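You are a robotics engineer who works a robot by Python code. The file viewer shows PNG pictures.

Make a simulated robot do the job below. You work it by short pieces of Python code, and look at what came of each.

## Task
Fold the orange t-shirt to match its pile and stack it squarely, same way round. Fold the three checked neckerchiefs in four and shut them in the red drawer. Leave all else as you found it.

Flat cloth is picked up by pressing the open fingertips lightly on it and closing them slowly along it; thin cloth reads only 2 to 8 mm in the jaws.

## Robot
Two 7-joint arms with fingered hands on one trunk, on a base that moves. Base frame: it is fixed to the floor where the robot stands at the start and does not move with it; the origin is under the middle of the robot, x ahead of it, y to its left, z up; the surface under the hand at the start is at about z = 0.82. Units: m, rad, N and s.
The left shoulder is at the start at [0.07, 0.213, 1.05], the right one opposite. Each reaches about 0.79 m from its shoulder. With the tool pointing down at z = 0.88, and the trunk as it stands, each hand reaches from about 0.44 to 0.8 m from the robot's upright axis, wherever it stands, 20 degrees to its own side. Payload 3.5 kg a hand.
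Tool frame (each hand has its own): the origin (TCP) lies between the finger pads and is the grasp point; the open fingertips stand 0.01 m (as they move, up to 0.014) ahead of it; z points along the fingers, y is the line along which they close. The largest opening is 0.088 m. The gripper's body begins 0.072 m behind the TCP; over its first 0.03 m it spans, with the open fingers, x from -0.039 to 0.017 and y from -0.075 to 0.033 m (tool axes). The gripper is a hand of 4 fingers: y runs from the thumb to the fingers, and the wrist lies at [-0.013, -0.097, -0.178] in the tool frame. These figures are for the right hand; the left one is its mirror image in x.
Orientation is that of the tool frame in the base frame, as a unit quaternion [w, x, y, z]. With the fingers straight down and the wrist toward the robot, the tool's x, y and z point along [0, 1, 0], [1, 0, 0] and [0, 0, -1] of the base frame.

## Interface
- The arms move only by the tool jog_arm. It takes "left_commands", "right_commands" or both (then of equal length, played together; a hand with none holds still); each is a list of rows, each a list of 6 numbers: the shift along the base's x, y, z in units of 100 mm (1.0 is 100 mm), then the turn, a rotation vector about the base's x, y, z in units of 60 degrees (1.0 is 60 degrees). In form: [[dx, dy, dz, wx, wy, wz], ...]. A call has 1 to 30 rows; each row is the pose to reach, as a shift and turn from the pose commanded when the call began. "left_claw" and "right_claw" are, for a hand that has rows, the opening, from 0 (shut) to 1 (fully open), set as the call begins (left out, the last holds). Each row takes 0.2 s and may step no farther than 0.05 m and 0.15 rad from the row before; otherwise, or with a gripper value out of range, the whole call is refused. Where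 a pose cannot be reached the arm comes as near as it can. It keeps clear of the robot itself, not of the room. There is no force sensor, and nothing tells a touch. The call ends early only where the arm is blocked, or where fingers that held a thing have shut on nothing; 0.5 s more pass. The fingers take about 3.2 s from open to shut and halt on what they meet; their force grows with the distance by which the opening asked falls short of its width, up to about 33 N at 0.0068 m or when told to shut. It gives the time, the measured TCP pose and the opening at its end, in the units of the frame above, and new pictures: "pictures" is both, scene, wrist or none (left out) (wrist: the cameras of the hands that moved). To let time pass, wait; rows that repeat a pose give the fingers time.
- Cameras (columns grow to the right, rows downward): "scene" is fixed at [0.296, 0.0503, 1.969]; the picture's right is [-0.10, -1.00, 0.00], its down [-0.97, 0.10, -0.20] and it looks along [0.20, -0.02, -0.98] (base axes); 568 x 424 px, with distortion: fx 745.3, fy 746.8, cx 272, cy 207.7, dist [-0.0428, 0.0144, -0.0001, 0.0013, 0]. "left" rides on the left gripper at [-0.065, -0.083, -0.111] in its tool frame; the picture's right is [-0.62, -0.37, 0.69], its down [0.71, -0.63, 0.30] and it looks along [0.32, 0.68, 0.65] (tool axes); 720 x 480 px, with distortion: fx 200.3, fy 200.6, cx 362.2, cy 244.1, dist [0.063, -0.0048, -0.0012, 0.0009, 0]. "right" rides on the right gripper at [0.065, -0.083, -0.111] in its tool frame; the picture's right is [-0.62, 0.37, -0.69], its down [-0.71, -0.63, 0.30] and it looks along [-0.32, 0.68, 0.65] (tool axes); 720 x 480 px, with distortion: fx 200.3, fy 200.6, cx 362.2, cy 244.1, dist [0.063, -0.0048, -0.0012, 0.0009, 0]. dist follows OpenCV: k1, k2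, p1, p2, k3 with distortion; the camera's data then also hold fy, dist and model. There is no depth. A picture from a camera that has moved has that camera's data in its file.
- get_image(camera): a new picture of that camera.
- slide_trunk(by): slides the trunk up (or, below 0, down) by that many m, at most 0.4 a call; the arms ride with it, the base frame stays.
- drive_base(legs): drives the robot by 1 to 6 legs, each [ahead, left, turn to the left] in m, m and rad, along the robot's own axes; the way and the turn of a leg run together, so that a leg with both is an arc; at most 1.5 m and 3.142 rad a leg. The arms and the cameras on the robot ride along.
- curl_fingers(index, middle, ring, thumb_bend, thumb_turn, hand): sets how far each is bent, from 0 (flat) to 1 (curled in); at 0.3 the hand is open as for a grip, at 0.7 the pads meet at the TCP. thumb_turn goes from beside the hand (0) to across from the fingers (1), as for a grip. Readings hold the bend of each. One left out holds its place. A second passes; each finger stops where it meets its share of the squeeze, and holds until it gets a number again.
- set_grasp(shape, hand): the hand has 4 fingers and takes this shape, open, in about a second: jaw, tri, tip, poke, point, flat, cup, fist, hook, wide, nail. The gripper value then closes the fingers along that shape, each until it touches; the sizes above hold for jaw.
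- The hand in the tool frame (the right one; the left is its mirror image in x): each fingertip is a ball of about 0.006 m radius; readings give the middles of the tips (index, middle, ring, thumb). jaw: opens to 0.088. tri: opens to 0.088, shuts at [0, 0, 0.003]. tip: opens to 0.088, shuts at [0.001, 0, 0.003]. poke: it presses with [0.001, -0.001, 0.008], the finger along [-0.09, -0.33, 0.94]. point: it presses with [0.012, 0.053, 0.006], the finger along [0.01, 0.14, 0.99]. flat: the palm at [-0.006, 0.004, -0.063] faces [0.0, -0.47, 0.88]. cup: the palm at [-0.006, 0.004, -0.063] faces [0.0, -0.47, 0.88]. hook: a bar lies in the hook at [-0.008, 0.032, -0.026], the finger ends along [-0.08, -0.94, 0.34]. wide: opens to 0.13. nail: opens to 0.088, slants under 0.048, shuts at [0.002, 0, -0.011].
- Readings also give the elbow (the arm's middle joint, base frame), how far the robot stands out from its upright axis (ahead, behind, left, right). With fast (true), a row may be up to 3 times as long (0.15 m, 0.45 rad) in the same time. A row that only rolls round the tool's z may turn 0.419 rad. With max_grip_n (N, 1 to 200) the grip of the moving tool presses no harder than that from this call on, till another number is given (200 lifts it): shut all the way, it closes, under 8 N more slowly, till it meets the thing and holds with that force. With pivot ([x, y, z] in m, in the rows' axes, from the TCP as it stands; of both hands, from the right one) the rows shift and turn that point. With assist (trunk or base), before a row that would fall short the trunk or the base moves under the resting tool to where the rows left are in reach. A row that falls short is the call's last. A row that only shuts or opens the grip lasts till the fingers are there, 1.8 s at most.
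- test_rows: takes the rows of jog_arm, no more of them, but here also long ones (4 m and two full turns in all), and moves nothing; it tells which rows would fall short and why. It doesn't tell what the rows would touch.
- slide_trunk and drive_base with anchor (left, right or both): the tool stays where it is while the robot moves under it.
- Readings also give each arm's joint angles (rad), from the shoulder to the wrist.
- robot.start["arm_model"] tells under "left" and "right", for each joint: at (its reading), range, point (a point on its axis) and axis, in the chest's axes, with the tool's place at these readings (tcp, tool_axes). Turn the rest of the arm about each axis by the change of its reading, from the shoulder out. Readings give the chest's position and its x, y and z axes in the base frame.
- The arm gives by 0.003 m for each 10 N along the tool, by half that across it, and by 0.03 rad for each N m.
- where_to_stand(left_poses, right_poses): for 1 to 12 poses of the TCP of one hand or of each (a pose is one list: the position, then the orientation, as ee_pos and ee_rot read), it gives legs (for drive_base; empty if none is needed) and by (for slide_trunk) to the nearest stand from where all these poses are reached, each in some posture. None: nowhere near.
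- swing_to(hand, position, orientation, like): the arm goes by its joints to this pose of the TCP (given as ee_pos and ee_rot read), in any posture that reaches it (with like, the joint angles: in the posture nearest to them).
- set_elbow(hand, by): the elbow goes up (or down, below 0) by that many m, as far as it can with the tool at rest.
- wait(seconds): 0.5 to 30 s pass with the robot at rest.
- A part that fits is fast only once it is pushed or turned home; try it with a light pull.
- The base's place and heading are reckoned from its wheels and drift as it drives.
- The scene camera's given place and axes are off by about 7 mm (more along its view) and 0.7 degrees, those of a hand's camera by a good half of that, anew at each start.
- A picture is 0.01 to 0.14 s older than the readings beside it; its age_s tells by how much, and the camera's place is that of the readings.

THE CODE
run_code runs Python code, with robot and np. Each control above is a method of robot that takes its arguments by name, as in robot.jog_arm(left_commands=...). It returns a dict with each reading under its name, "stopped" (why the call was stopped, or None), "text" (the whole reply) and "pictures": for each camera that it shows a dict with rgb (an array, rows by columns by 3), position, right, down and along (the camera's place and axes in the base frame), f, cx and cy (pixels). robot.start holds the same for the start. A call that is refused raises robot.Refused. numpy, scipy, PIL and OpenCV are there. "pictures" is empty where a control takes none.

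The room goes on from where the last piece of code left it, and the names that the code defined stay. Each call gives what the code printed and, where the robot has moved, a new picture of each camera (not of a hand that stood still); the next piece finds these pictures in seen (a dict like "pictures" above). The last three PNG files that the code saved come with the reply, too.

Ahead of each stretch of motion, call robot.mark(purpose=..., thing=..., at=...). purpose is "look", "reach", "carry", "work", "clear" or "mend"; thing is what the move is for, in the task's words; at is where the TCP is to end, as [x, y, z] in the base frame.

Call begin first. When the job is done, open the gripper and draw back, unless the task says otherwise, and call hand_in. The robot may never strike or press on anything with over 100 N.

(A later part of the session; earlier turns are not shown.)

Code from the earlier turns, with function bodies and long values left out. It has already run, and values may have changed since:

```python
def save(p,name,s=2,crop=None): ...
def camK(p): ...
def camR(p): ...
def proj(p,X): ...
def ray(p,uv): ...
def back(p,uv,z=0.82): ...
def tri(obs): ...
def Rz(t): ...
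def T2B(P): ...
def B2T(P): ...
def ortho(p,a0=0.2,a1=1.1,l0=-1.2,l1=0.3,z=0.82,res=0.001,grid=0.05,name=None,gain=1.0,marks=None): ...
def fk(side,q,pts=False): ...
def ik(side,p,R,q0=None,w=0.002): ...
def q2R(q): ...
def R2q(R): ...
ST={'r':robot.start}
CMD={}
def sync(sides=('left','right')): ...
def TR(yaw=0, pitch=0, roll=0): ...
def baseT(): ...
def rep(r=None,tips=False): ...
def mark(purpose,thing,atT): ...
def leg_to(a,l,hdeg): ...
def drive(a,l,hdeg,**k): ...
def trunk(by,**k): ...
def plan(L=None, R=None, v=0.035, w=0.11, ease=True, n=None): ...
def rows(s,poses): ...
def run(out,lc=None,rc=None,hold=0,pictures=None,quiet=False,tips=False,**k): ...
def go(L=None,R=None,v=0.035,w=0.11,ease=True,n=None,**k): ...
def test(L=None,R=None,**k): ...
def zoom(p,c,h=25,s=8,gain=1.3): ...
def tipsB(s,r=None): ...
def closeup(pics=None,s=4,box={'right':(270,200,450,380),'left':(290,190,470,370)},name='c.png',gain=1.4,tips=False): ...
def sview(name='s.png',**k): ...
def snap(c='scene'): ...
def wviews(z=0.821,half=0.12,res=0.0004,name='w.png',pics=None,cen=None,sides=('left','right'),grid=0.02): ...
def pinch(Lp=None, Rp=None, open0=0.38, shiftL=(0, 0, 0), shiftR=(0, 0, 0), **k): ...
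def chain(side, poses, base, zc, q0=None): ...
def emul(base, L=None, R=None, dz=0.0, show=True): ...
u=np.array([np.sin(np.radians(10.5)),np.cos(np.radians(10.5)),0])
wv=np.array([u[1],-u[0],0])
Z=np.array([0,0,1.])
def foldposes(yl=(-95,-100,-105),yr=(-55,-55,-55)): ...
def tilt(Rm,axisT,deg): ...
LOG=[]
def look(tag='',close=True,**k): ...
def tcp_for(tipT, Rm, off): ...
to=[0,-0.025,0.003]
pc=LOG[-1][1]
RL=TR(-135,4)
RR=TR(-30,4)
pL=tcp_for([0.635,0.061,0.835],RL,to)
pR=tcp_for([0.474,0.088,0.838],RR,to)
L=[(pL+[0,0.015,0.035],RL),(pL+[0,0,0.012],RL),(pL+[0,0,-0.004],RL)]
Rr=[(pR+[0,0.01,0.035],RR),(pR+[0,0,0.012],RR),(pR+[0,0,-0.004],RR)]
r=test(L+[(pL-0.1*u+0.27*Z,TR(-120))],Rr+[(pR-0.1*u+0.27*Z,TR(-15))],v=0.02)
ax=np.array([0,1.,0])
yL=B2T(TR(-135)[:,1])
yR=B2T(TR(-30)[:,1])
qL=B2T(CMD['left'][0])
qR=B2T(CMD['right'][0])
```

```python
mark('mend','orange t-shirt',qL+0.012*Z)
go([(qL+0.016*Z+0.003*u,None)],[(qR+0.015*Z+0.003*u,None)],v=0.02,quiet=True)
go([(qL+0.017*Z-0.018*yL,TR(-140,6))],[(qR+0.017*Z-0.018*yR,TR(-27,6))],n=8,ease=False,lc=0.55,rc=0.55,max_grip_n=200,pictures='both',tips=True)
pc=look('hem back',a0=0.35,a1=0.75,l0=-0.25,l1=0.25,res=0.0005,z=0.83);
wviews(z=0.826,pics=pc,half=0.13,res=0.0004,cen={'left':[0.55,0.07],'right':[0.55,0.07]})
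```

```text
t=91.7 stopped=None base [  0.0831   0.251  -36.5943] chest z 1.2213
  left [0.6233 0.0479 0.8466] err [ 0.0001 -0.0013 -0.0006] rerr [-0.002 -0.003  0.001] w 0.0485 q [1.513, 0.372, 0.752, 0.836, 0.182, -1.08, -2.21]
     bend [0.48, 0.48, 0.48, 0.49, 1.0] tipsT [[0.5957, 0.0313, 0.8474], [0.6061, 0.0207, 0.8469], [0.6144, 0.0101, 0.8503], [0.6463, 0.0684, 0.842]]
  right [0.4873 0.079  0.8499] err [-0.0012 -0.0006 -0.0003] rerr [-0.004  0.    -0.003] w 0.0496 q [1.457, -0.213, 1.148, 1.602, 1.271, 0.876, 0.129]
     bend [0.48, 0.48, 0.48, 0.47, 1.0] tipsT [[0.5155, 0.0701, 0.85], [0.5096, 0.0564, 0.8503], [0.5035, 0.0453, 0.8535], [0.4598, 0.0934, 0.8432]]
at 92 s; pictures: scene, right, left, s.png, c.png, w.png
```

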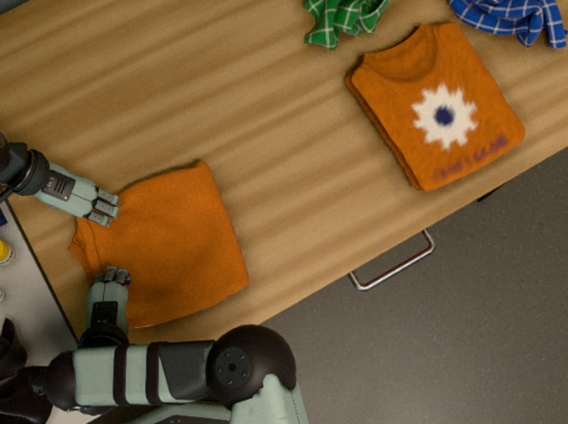

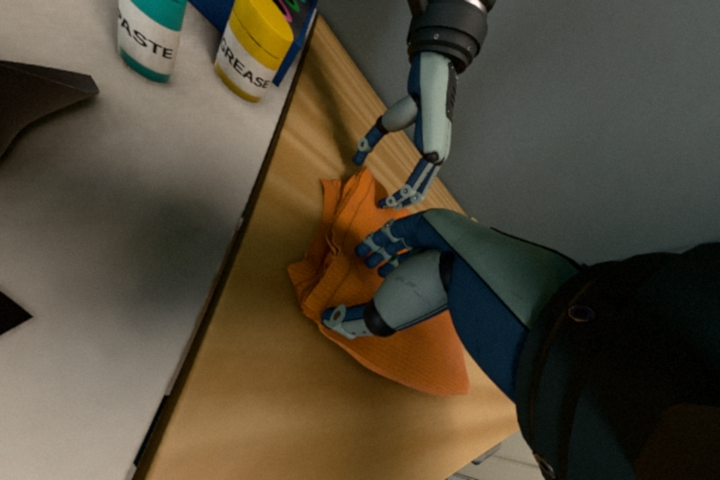

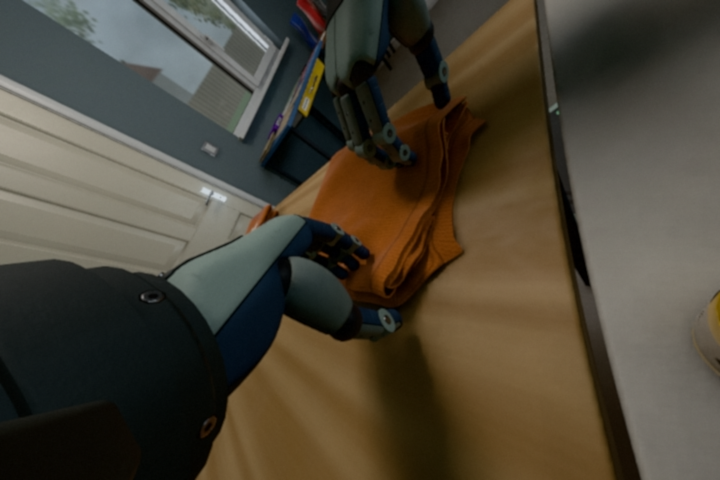

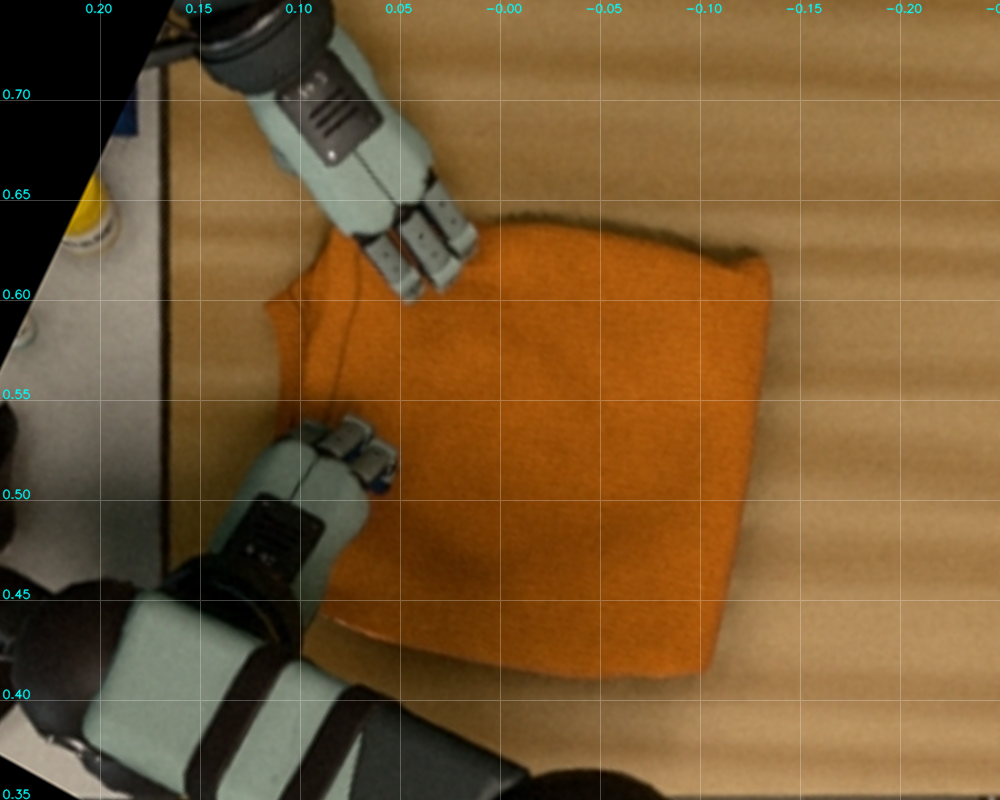

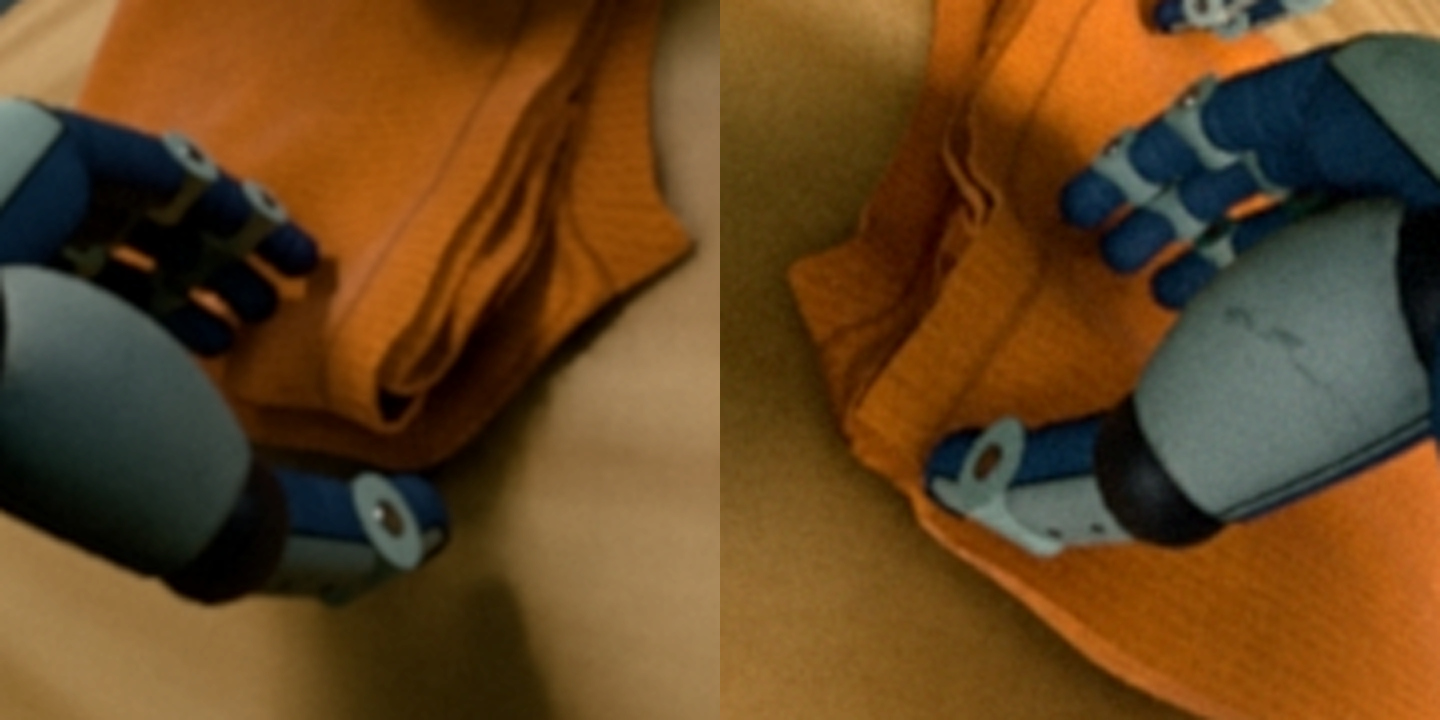

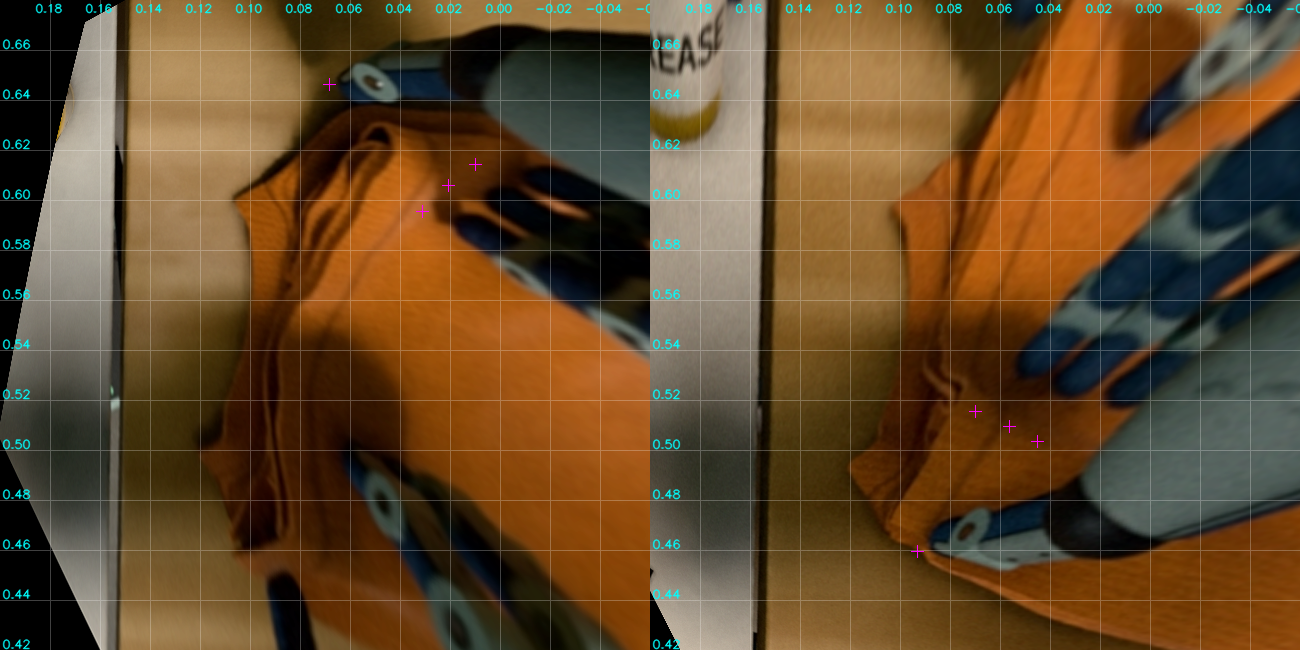

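```python
to=[0,-0.031,0.002]
RL=TR(-152,7);RR=TR(-18,7)
pL=tcp_for([0.649,0.050,0.8275],RL,to);pR=tcp_for([0.442,0.084,0.8305],RR,to);print(pL,pR)
L=[(pL+[0,0.003,0.014],RL),(pL+[0,0,-0.0025],RL)]
Rr=[(pR+[0,0.002,0.016],RR),(pR+[0,0,-0.0025],RR)]
r=test(L,Rr,v=0.012)
if 'every row' in r['text']:
    go(L,Rr,v=0.012,pictures='both',tips=True)
    look('thumbs outside',a0=0.35,a1=0.75,l0=-0.25,l1=0.25,res=0.0005,z=0.83);
```

```text
[0.622  0.0357 0.8333] [0.471  0.0746 0.8363]
5 rows: left hand would fall short: row 4, 5 (row 4: the arm is stretched; short by 0.003 m and 0.0 rad; the last pose is in reach with the trunk moved by -0.05 m; with assist the robot looks for a place from which the rows are in reach)
left fingertips at the last pose, as now bent (base frame): [[0.531, 0.261, 0.831], [0.543, 0.252, 0.831], [0.554, 0.244, 0.834], [0.573, 0.307, 0.825]]
right fingertips at the last pose, as now bent (base frame): [[0.43, 0.266, 0.834], [0.431, 0.251, 0.834], [0.432, 0.238, 0.837], [0.37, 0.255, 0.827]]
at 92 s; pictures: scene
```

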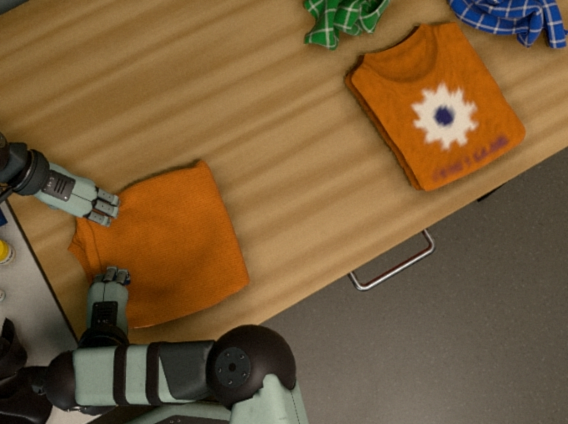

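```python
RL=TR(-143,7)
pL=tcp_for([0.648,0.053,0.8275],RL,to)
L=[(pL+[0,0.003,0.014],RL),(pL+[0,0,-0.0025],RL)]
r=test(L,Rr,v=0.012)
if 'every row' in r['text']:
    go(L,Rr,v=0.012,pictures='both',tips=True)
    look('thumbs outside',a0=0.35,a1=0.75,l0=-0.25,l1=0.25,res=0.0005,z=0.83);
```

```text
4 rows: every row is in reach
left fingertips at the last pose, as now bent (base frame): [[0.537, 0.258, 0.831], [0.55, 0.25, 0.831], [0.562, 0.244, 0.834], [0.571, 0.309, 0.825]]
right fingertips at the last pose, as now bent (base frame): [[0.43, 0.266, 0.834], [0.431, 0.251, 0.834], [0.432, 0.238, 0.837], [0.37, 0.255, 0.827]]
t=93.0 stopped=None base [  0.0831   0.251  -36.5943] chest z 1.2222
  left [0.6231 0.0328 0.8344] err [-0.0005 -0.0019  0.0036] rerr [-0.005  0.    -0.001] w 0.0485 q [1.382, 0.243, 0.745, 0.532, 0.12, -1.257, -2.203]
     bend [0.48, 0.48, 0.48, 0.48, 1.0] tipsT [[0.5966, 0.0186, 0.8345], [0.6042, 0.0078, 0.8358], [0.6123, -0.0044, 0.8388], [0.6486, 0.0517, 0.8282]]
  right [0.4695 0.0744 0.8374] err [-0.0015 -0.0001  0.0036] rerr [-0.002 -0.005 -0.005] w 0.0493 q [1.482, -0.115, 1.044, 1.74, 1.014, 0.944, -0.086]
     bend [0.48, 0.48, 0.48, 0.47, 1.0] tipsT [[0.4988, 0.0699, 0.8381], [0.495, 0.0555, 0.8384], [0.4907, 0.0436, 0.8415], [0.4407, 0.0832, 0.8296]]
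at 93 s; pictures: scene, right, left, s.png, c.png
```

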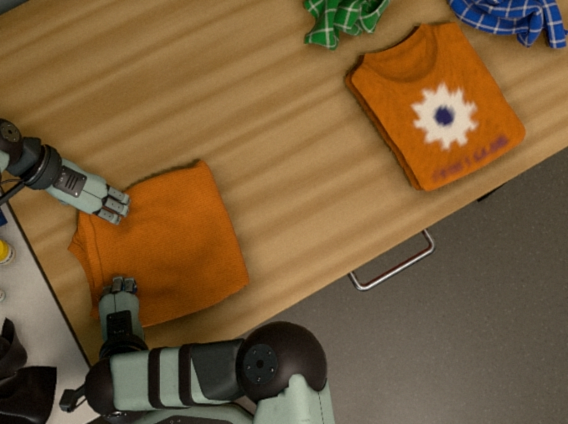

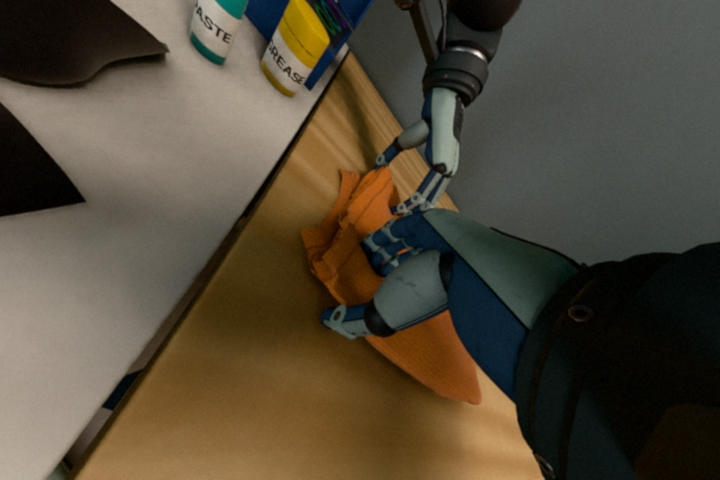

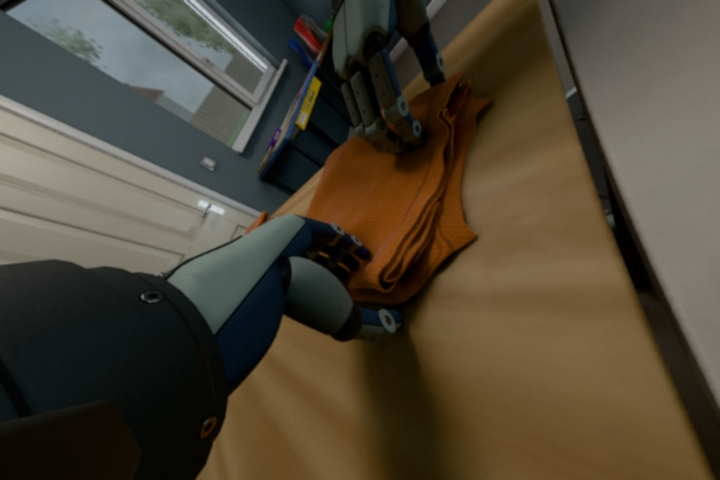

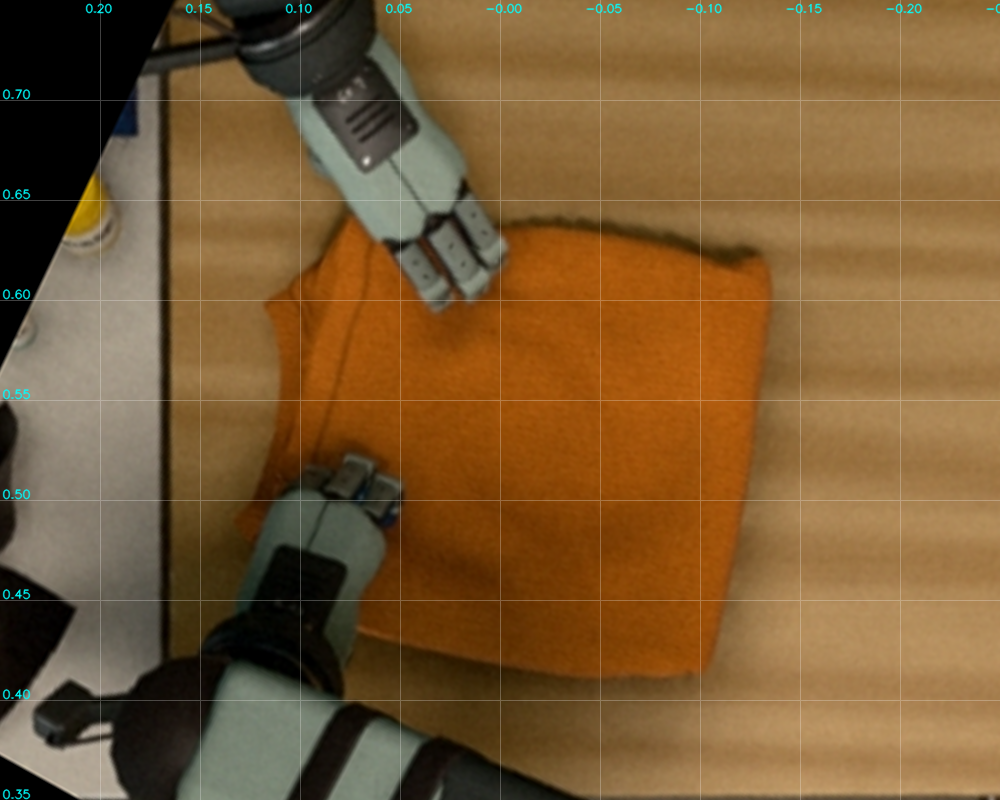

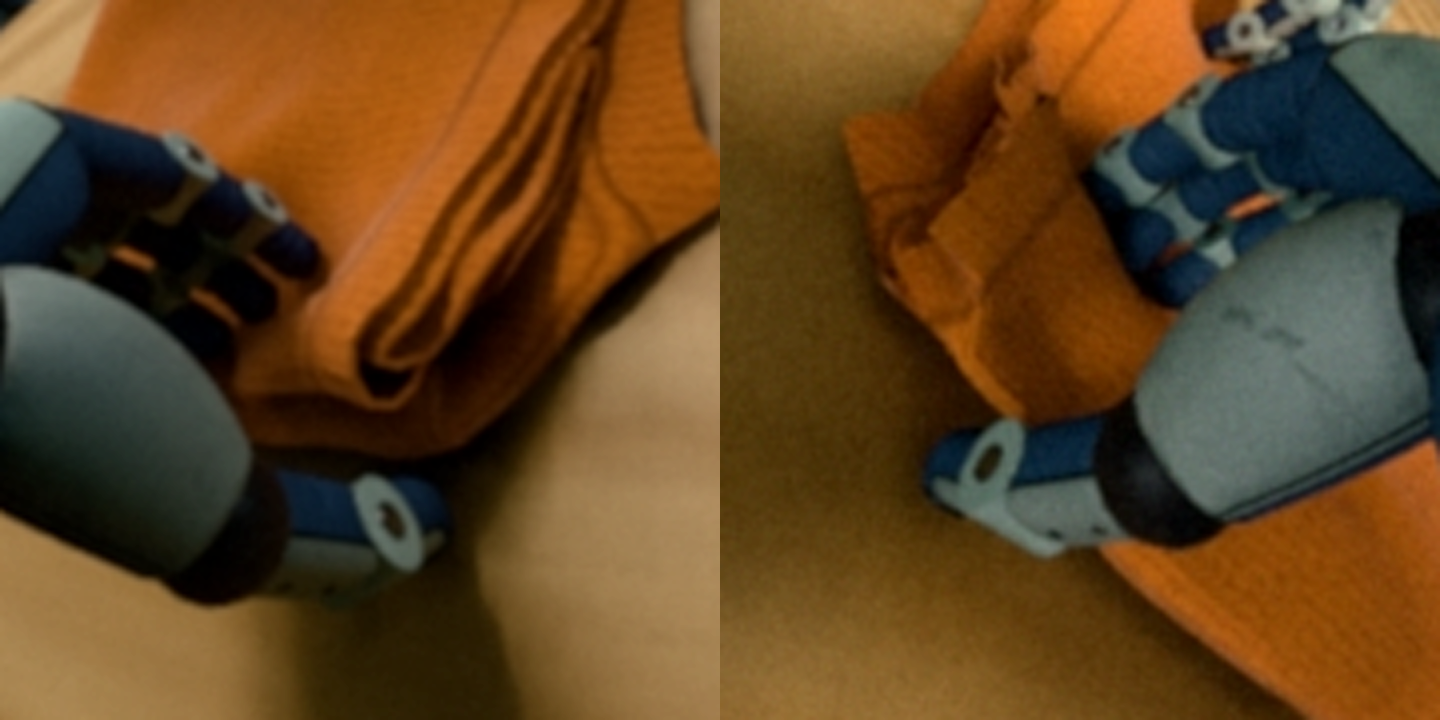

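```python
yL=B2T(TR(-143)[:,1]);yR=B2T(TR(-18)[:,1])
pinch(True,True,open0=0.55,shiftL=0.020*yL-0.003*Z,shiftR=0.022*yR-0.003*Z,tips=True,pictures='wrist',hold=1)
closeup(ST['r']['pictures'],name='c0.png')
qL=B2T(CMD['left'][0]);qR=B2T(CMD['right'][0])
mark('carry','orange t-shirt',qL+0.055*Z)
go([(qL+0.058*Z-0.012*u,None)],[(qR+0.055*Z-0.012*u,None)],v=0.02,pictures='both',tips=True)
look('packet lifted a bit',a0=0.35,a1=0.75,l0=-0.25,l1=0.25,res=0.0005,z=0.83);
```

```text
t=95.7 stopped=None base [  0.0831   0.251  -36.5943] chest z 1.2218
  left [0.6064 0.019  0.835 ] err [-0.0012 -0.0036  0.0072] rerr [-0.011  0.005 -0.003] w 0.0013 q [1.403, 0.239, 0.761, 0.607, 0.126, -1.197, -2.185]
     bend [0.69, 0.71, 0.72, 0.67, 1.0] tipsT [[0.5979, 0.0217, 0.8321], [0.6067, 0.0092, 0.8335], [0.6198, -0.0003, 0.8348], [0.6131, 0.0254, 0.8329]]
  right [0.4919 0.0665 0.8381] err [-0.0001 -0.0012  0.0073] rerr [-0.007 -0.014 -0.004] w 0.0036 q [1.508, -0.122, 1.018, 1.663, 0.908, 0.887, -0.178]
     bend [0.7, 0.7, 0.71, 0.66, 1.0] tipsT [[0.4999, 0.0684, 0.8347], [0.4952, 0.0555, 0.8367], [0.4877, 0.044, 0.8375], [0.4819, 0.0678, 0.8341]]
t=98.2 stopped=None base [  0.0831   0.251  -36.5943] chest z 1.2217
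  left [0.6048 0.0094 0.8849] err [-0.0007 -0.0014 -0.0009] rerr [-0.001  0.005 -0.001] w 0.0 q [1.576, 0.298, 0.757, 0.836, 0.168, -1.129, -2.136]
     bend [0.69, 0.71, 0.72, 0.68, 1.0] tipsT [[0.5975, 0.0119, 0.8816], [0.6069, -0.0009, 0.8824], [0.6201, -0.0095, 0.8853], [0.6127, 0.0152, 0.8807]]
  right [0.4888 0.0563 0.8848] err [-0.001   0.0004 -0.001 ] rerr [-0.003 -0.003 -0.004] w 0.0008 q [1.616, -0.068, 1.114, 1.792, 1.063, 0.827, -0.073]
     bend [0.7, 0.7, 0.72, 0.67, 1.0] tipsT [[0.4966, 0.06, 0.8815], [0.4935, 0.0495, 0.8824], [0.482, 0.0343, 0.885], [0.4806, 0.0601, 0.882]]
at 98 s; pictures: scene, right, left, c0.png, s.png, c.png
```

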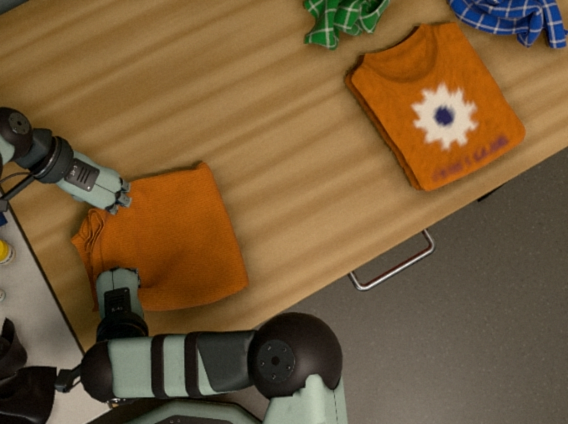

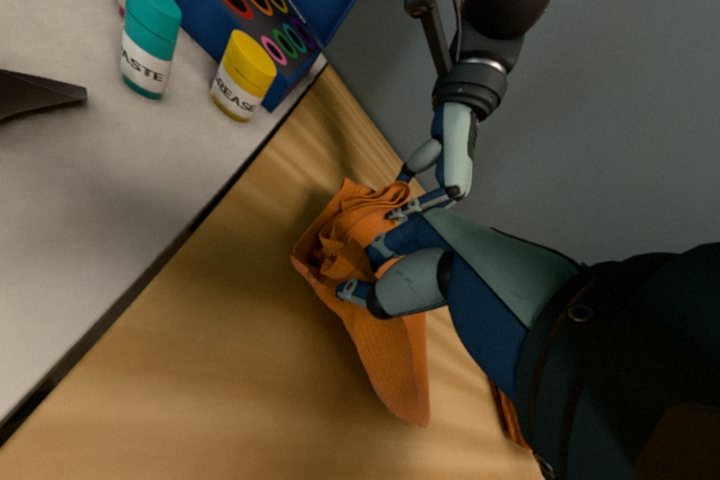

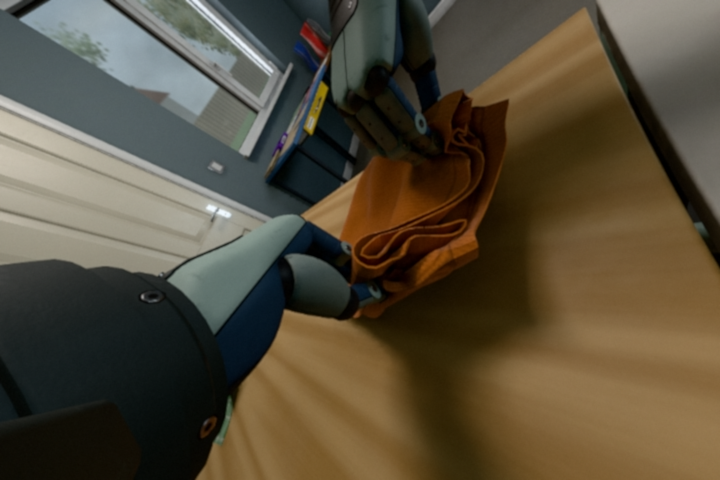

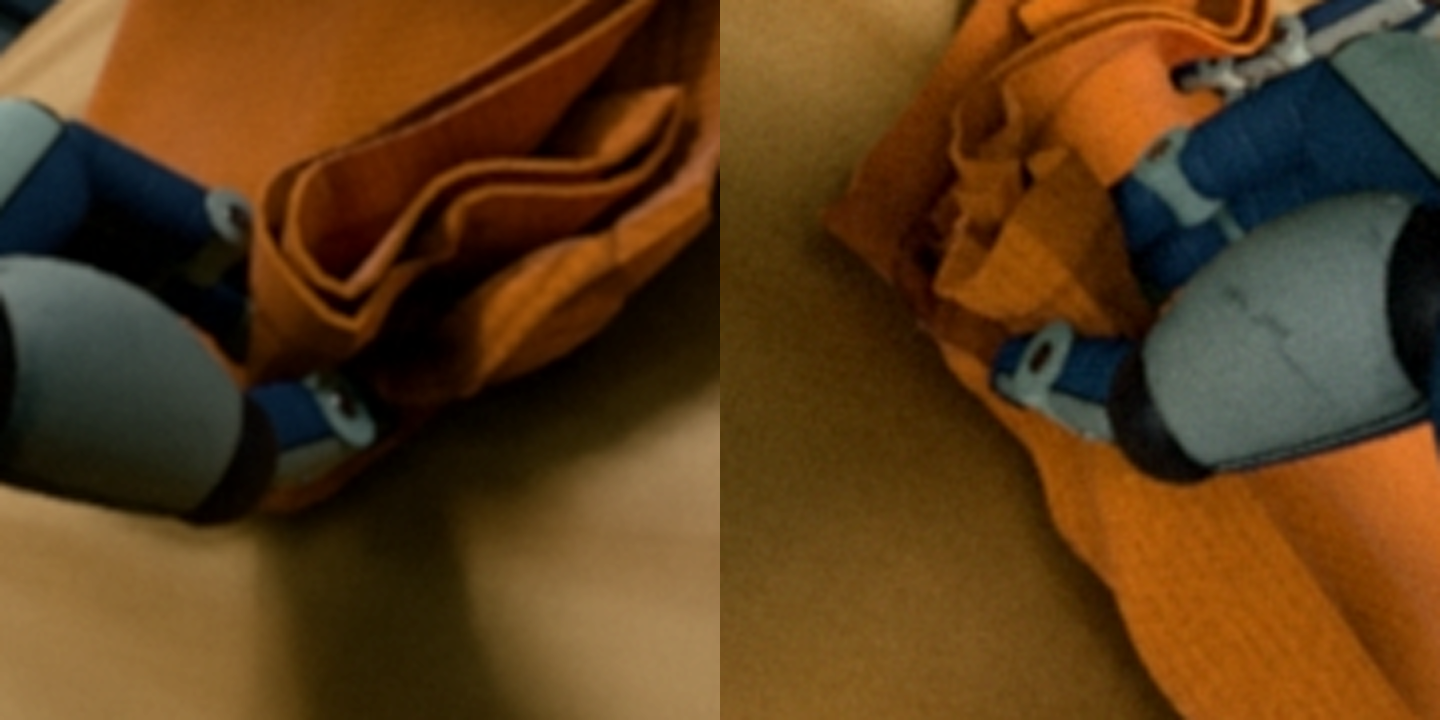

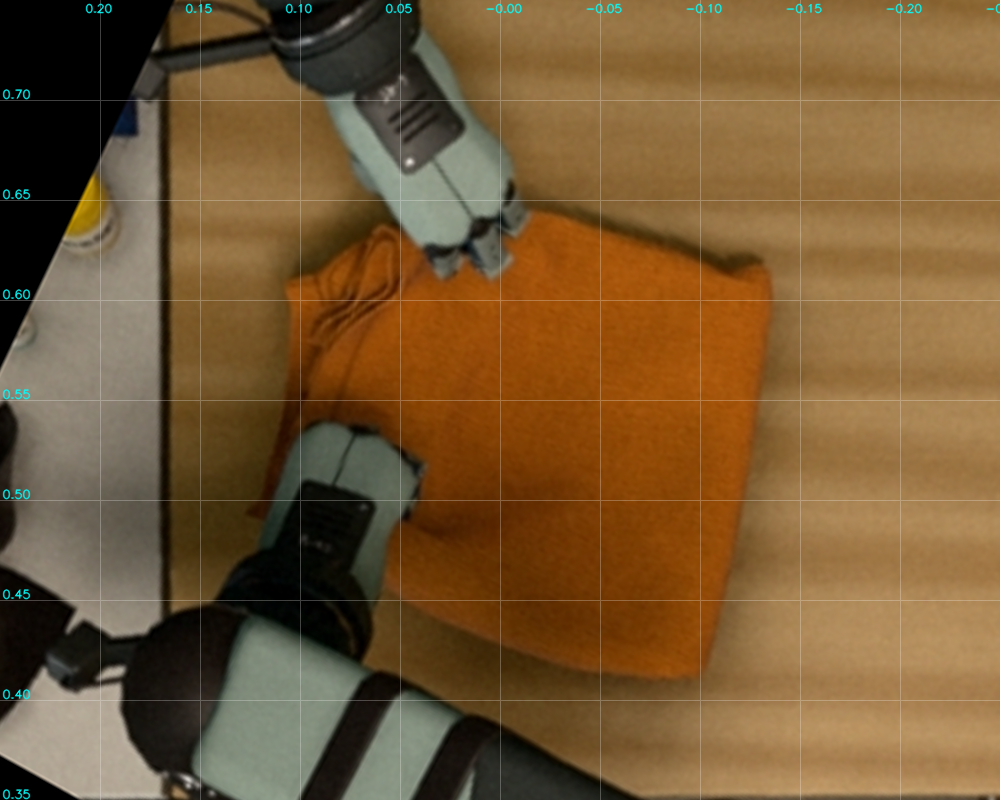

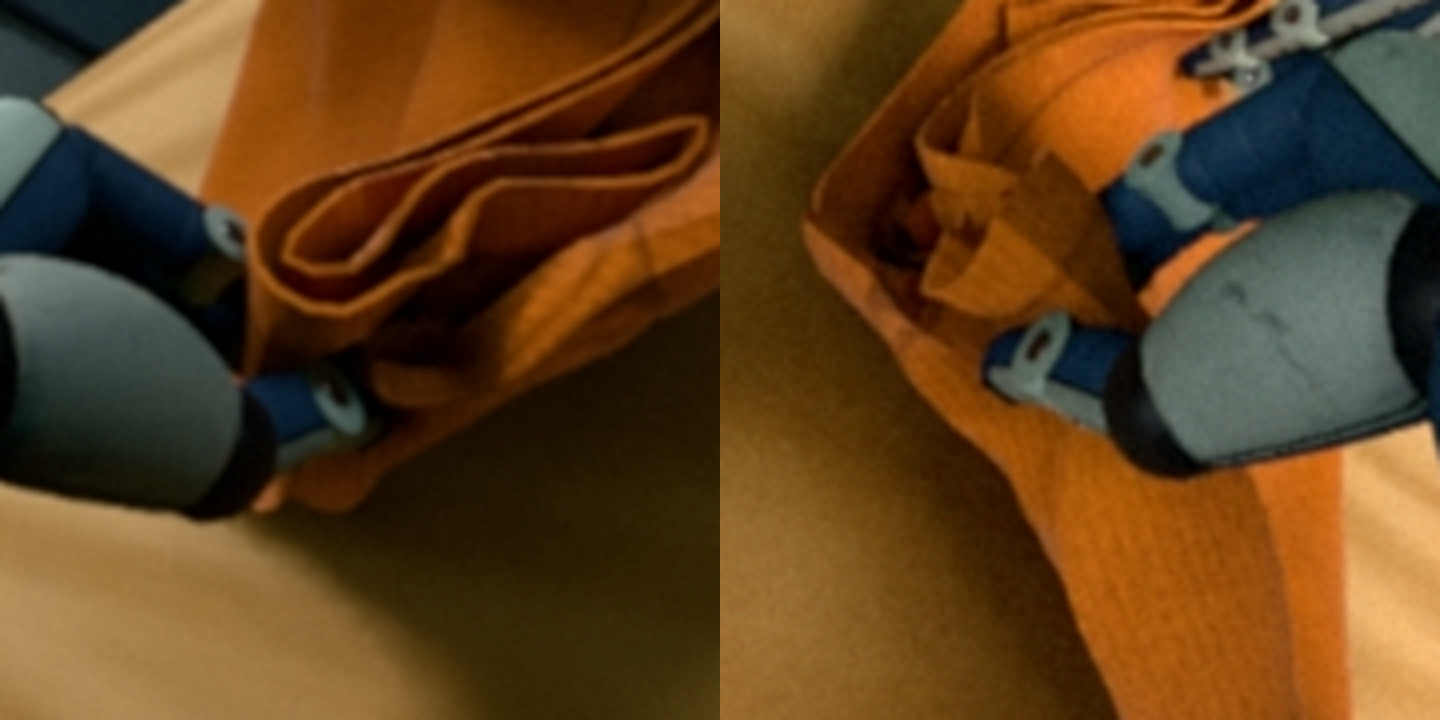

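```python
def pair(c,ang,ds,dz,yl,yr,pitch=7,half=0.061):
    # c: centre; ang: turn of the pair from its pick direction; ds: stagger along the packet; dz: stagger in height
    Rr_=Rz(np.radians(ang)); uu=Rr_@u; ww=Rr_@wv; c=np.array(c,float)
    return (c+half*ww-ds/2*uu-dz/2*Z,TR(yl,pitch)),(c-half*ww+ds/2*uu+dz/2*Z,TR(yr,pitch))
def unz(x): return [a for a,b in x],[b for a,b in x]
W1=[pair([0.535,-0.02,0.96],0,0.012,0.015,-140,-18),pair([0.52,-0.06,1.04],10,0,0.023,-130,-8),pair([0.50,-0.06,1.06],64,0,0.023,-79,42)]
test(*unz(W1))
W2=[pair([0.48,-0.09,1.05],100.5,0,0.023,-42,76),pair([0.545,-0.09,1.005],100.5,0,0.023,-42,76),pair([0.47,-0.09,0.93],100.5,0.015,0.012,-42,78),pair([0.36,-0.09,0.855],100.5,0.023,0,-42,80)]
ax=np.array([0,1.,0])
for a0 in (-0.08,-0.13,-0.18):
    b=(a0,-0.09,0)
    emul(b,*unz(W2))
    for pt in (55,70):
        L=[([0.30,-0.02,0.90],TR(-25,20)),([0.27,-0.015,0.82],TR(-20,pt)),([0.335,-0.02,0.82],TR(-20,pt)),([0.45,-0.02,1.08],TR(-20,30))]
        Rr=[([0.30,-0.16,0.90],TR(25,20)),([0.27,-0.165,0.82],TR(20,pt)),([0.335,-0.16,0.82],TR(20,pt)),([0.45,-0.16,1.08],TR(20,30))]
        print(pt,end=' ');emul(b,L,Rr)
```

```text
17 rows: every row is in reach
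left fingertips at the last pose, as now bent (base frame): [[0.493, 0.198, 1.045], [0.505, 0.207, 1.046], [0.514, 0.22, 1.048], [0.489, 0.213, 1.044]]
right fingertips at the last pose, as now bent (base frame): [[0.465, 0.095, 1.068], [0.475, 0.09, 1.069], [0.489, 0.078, 1.072], [0.463, 0.078, 1.068]]
(-0.08, -0.09, 0) every row is in reach
55 (-0.08, -0.09, 0) every row is in reach
70 (-0.08, -0.09, 0) every row is in reach
(-0.13, -0.09, 0) every row is in reach
55 (-0.13, -0.09, 0) every row is in reach
70 (-0.13, -0.09, 0) every row is in reach
(-0.18, -0.09, 0) right hand would fall short: row 2, 3 (row 2: the arm is stretched; short by 0.053 m and 0.0 rad; another posture of the arm reaches the last pose; with assist the robot looks for a place from which the rows are in reach)
55 (-0.18, -0.09, 0) every row is in reach
70 (-0.18, -0.09, 0) every row is in reach
at 98 s; pictures: scene
```

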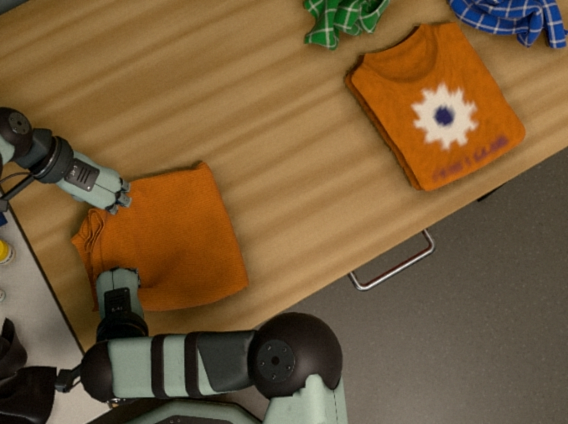

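```python
mark('carry','orange t-shirt',[0.52,-0.005,1.05])
go(*unz(W1),v=0.025,w=0.10,pictures='both',tips=True)
look('hanging',close=False);
```

```text
t=103.7 stopped=None base [  0.0831   0.251  -36.5943] chest z 1.2225
  left [ 0.5351 -0.0123  1.0481] err [-0.0012 -0.0014 -0.0004] rerr [ 0.002 -0.002 -0.001] w 0.0 q [2.033, 0.646, 1.112, 1.95, 0.623, 0.136, -1.011]
     bend [0.69, 0.7, 0.72, 0.68, 1.0] tipsT [[0.5298, -0.0164, 1.045], [0.5448, -0.015, 1.0447], [0.5588, -0.0069, 1.0487], [0.5355, -0.0037, 1.046]]
  right [ 0.4625 -0.1098  1.0707] err [-0.0012 -0.0008 -0.0008] rerr [ 0.001 -0.003 -0.004] w 0.0004 q [1.95, 0.677, 1.222, 1.658, 0.632, -0.485, -1.669]
     bend [0.68, 0.7, 0.73, 0.68, 0.98] tipsT [[0.4642, -0.1014, 1.0671], [0.4697, -0.1098, 1.0689], [0.4753, -0.1273, 1.0722], [0.4519, -0.1114, 1.0675]]
at 104 s; pictures: scene, right, left, s.png
```

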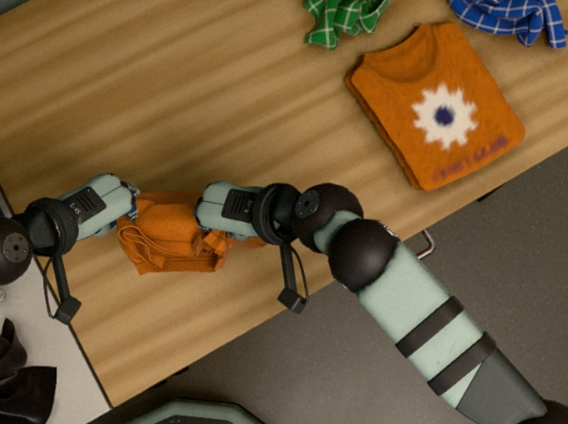

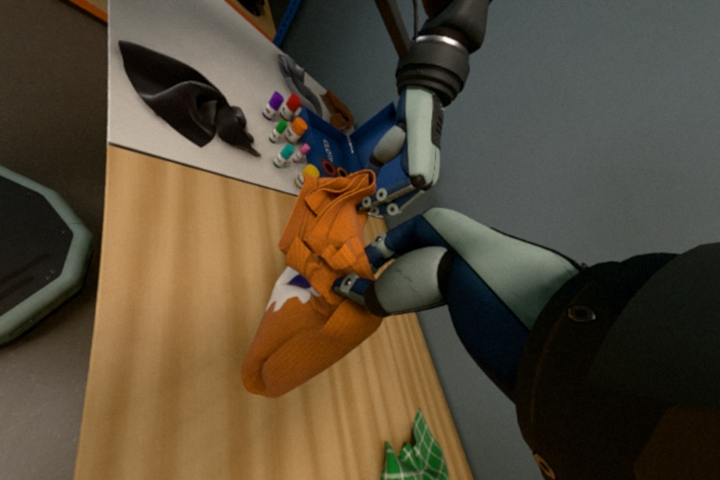

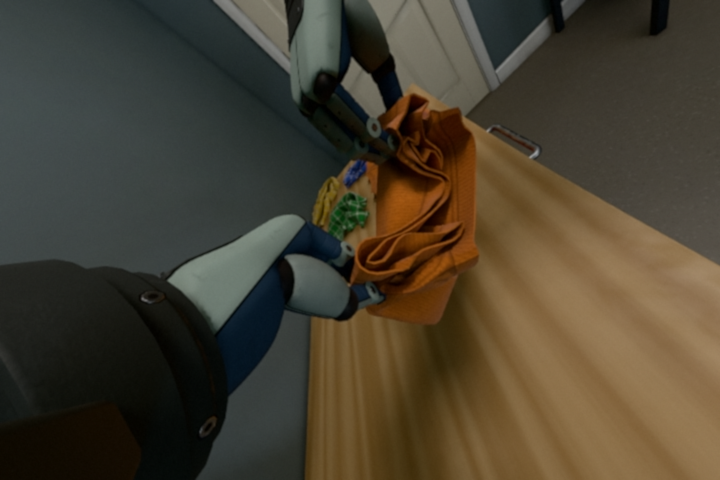

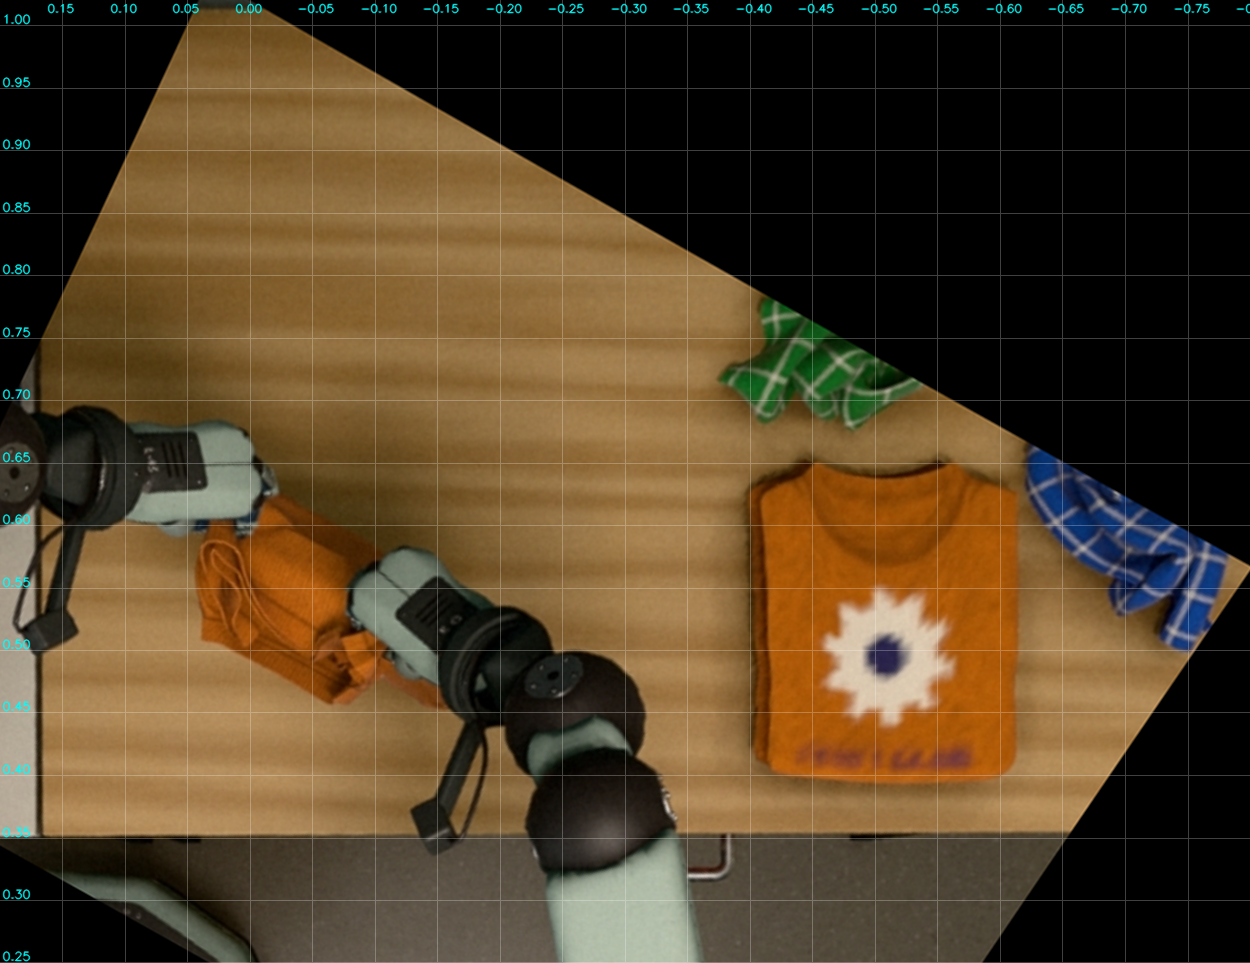

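```python
mark('carry','orange t-shirt',[0.36,-0.03,0.85])
drive(-0.10,-0.09,0)
W2=[pair([0.50,-0.09,1.045],100.5,0,0.023,-42,77),pair([0.545,-0.09,1.0],100.5,0,0.023,-42,78),pair([0.50,-0.09,0.945],100.5,0.012,0.014,-42,79),pair([0.43,-0.09,0.885],100.5,0.02,0.006,-42,80),pair([0.375,-0.09,0.862],100.5,0.023,0,-42,81)]
r=test(*unz(W2),v=0.025)
if 'every row' in r['text']:
    go(*unz(W2),v=0.025,pictures='both',tips=True)
    look('laid at edge',a0=0.22,a1=0.65,l0=-0.35,l1=0.2,res=0.0005,z=0.83,close=False);
```

```text
t=106.5 stopped=None base [-0.1004 -0.0878 -0.0969] chest z 1.2223
  left [ 0.4176 -0.0346  1.0477] err [0. 0. 0.] rerr [0. 0. 0.] w 0.0 q [2.033, 0.648, 1.112, 1.948, 0.623, 0.134, -1.011]
  right [ 0.4165 -0.1566  1.0708] err [0. 0. 0.] rerr [0. 0. 0.] w 0.0 q [1.95, 0.677, 1.222, 1.658, 0.632, -0.485, -1.669]
19 rows: every row is in reach
left fingertips at the last pose, as now bent (base frame): [[0.367, 0.121, 0.859], [0.374, 0.135, 0.859], [0.372, 0.151, 0.862], [0.358, 0.134, 0.859]]
right fingertips at the last pose, as now bent (base frame): [[0.388, 0.014, 0.859], [0.401, 0.013, 0.859], [0.416, 0.01, 0.864], [0.389, -0.002, 0.859]]
t=111.6 stopped=None base [-0.1005 -0.0879 -0.0969] chest z 1.2237
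  left [ 0.3859 -0.0301  0.8619] err [-0.0006 -0.0011 -0.0001] rerr [-0.003 -0.001  0.001] w 0.0 q [1.592, 0.62, 0.918, 1.883, 0.187, 0.45, -1.342]
     bend [0.7, 0.7, 0.72, 0.68, 1.0] tipsT [[0.3841, -0.0366, 0.8589], [0.3961, -0.0272, 0.859], [0.4015, -0.0114, 0.8624], [0.3816, -0.0218, 0.8595]]
  right [ 0.363  -0.1518  0.862 ] err [-0.0005 -0.0008 -0.    ] rerr [-0.001  0.001  0.001] w 0.0 q [1.511, 0.66, 1.08, 1.679, 0.344, -0.202, -1.948]
     bend [0.67, 0.71, 0.73, 0.69, 0.97] tipsT [[0.3607, -0.1435, 0.8589], [0.3715, -0.1495, 0.859], [0.3848, -0.1595, 0.8628], [0.3541, -0.1583, 0.8594]]
at 112 s; pictures: scene, right, left, s.png
```

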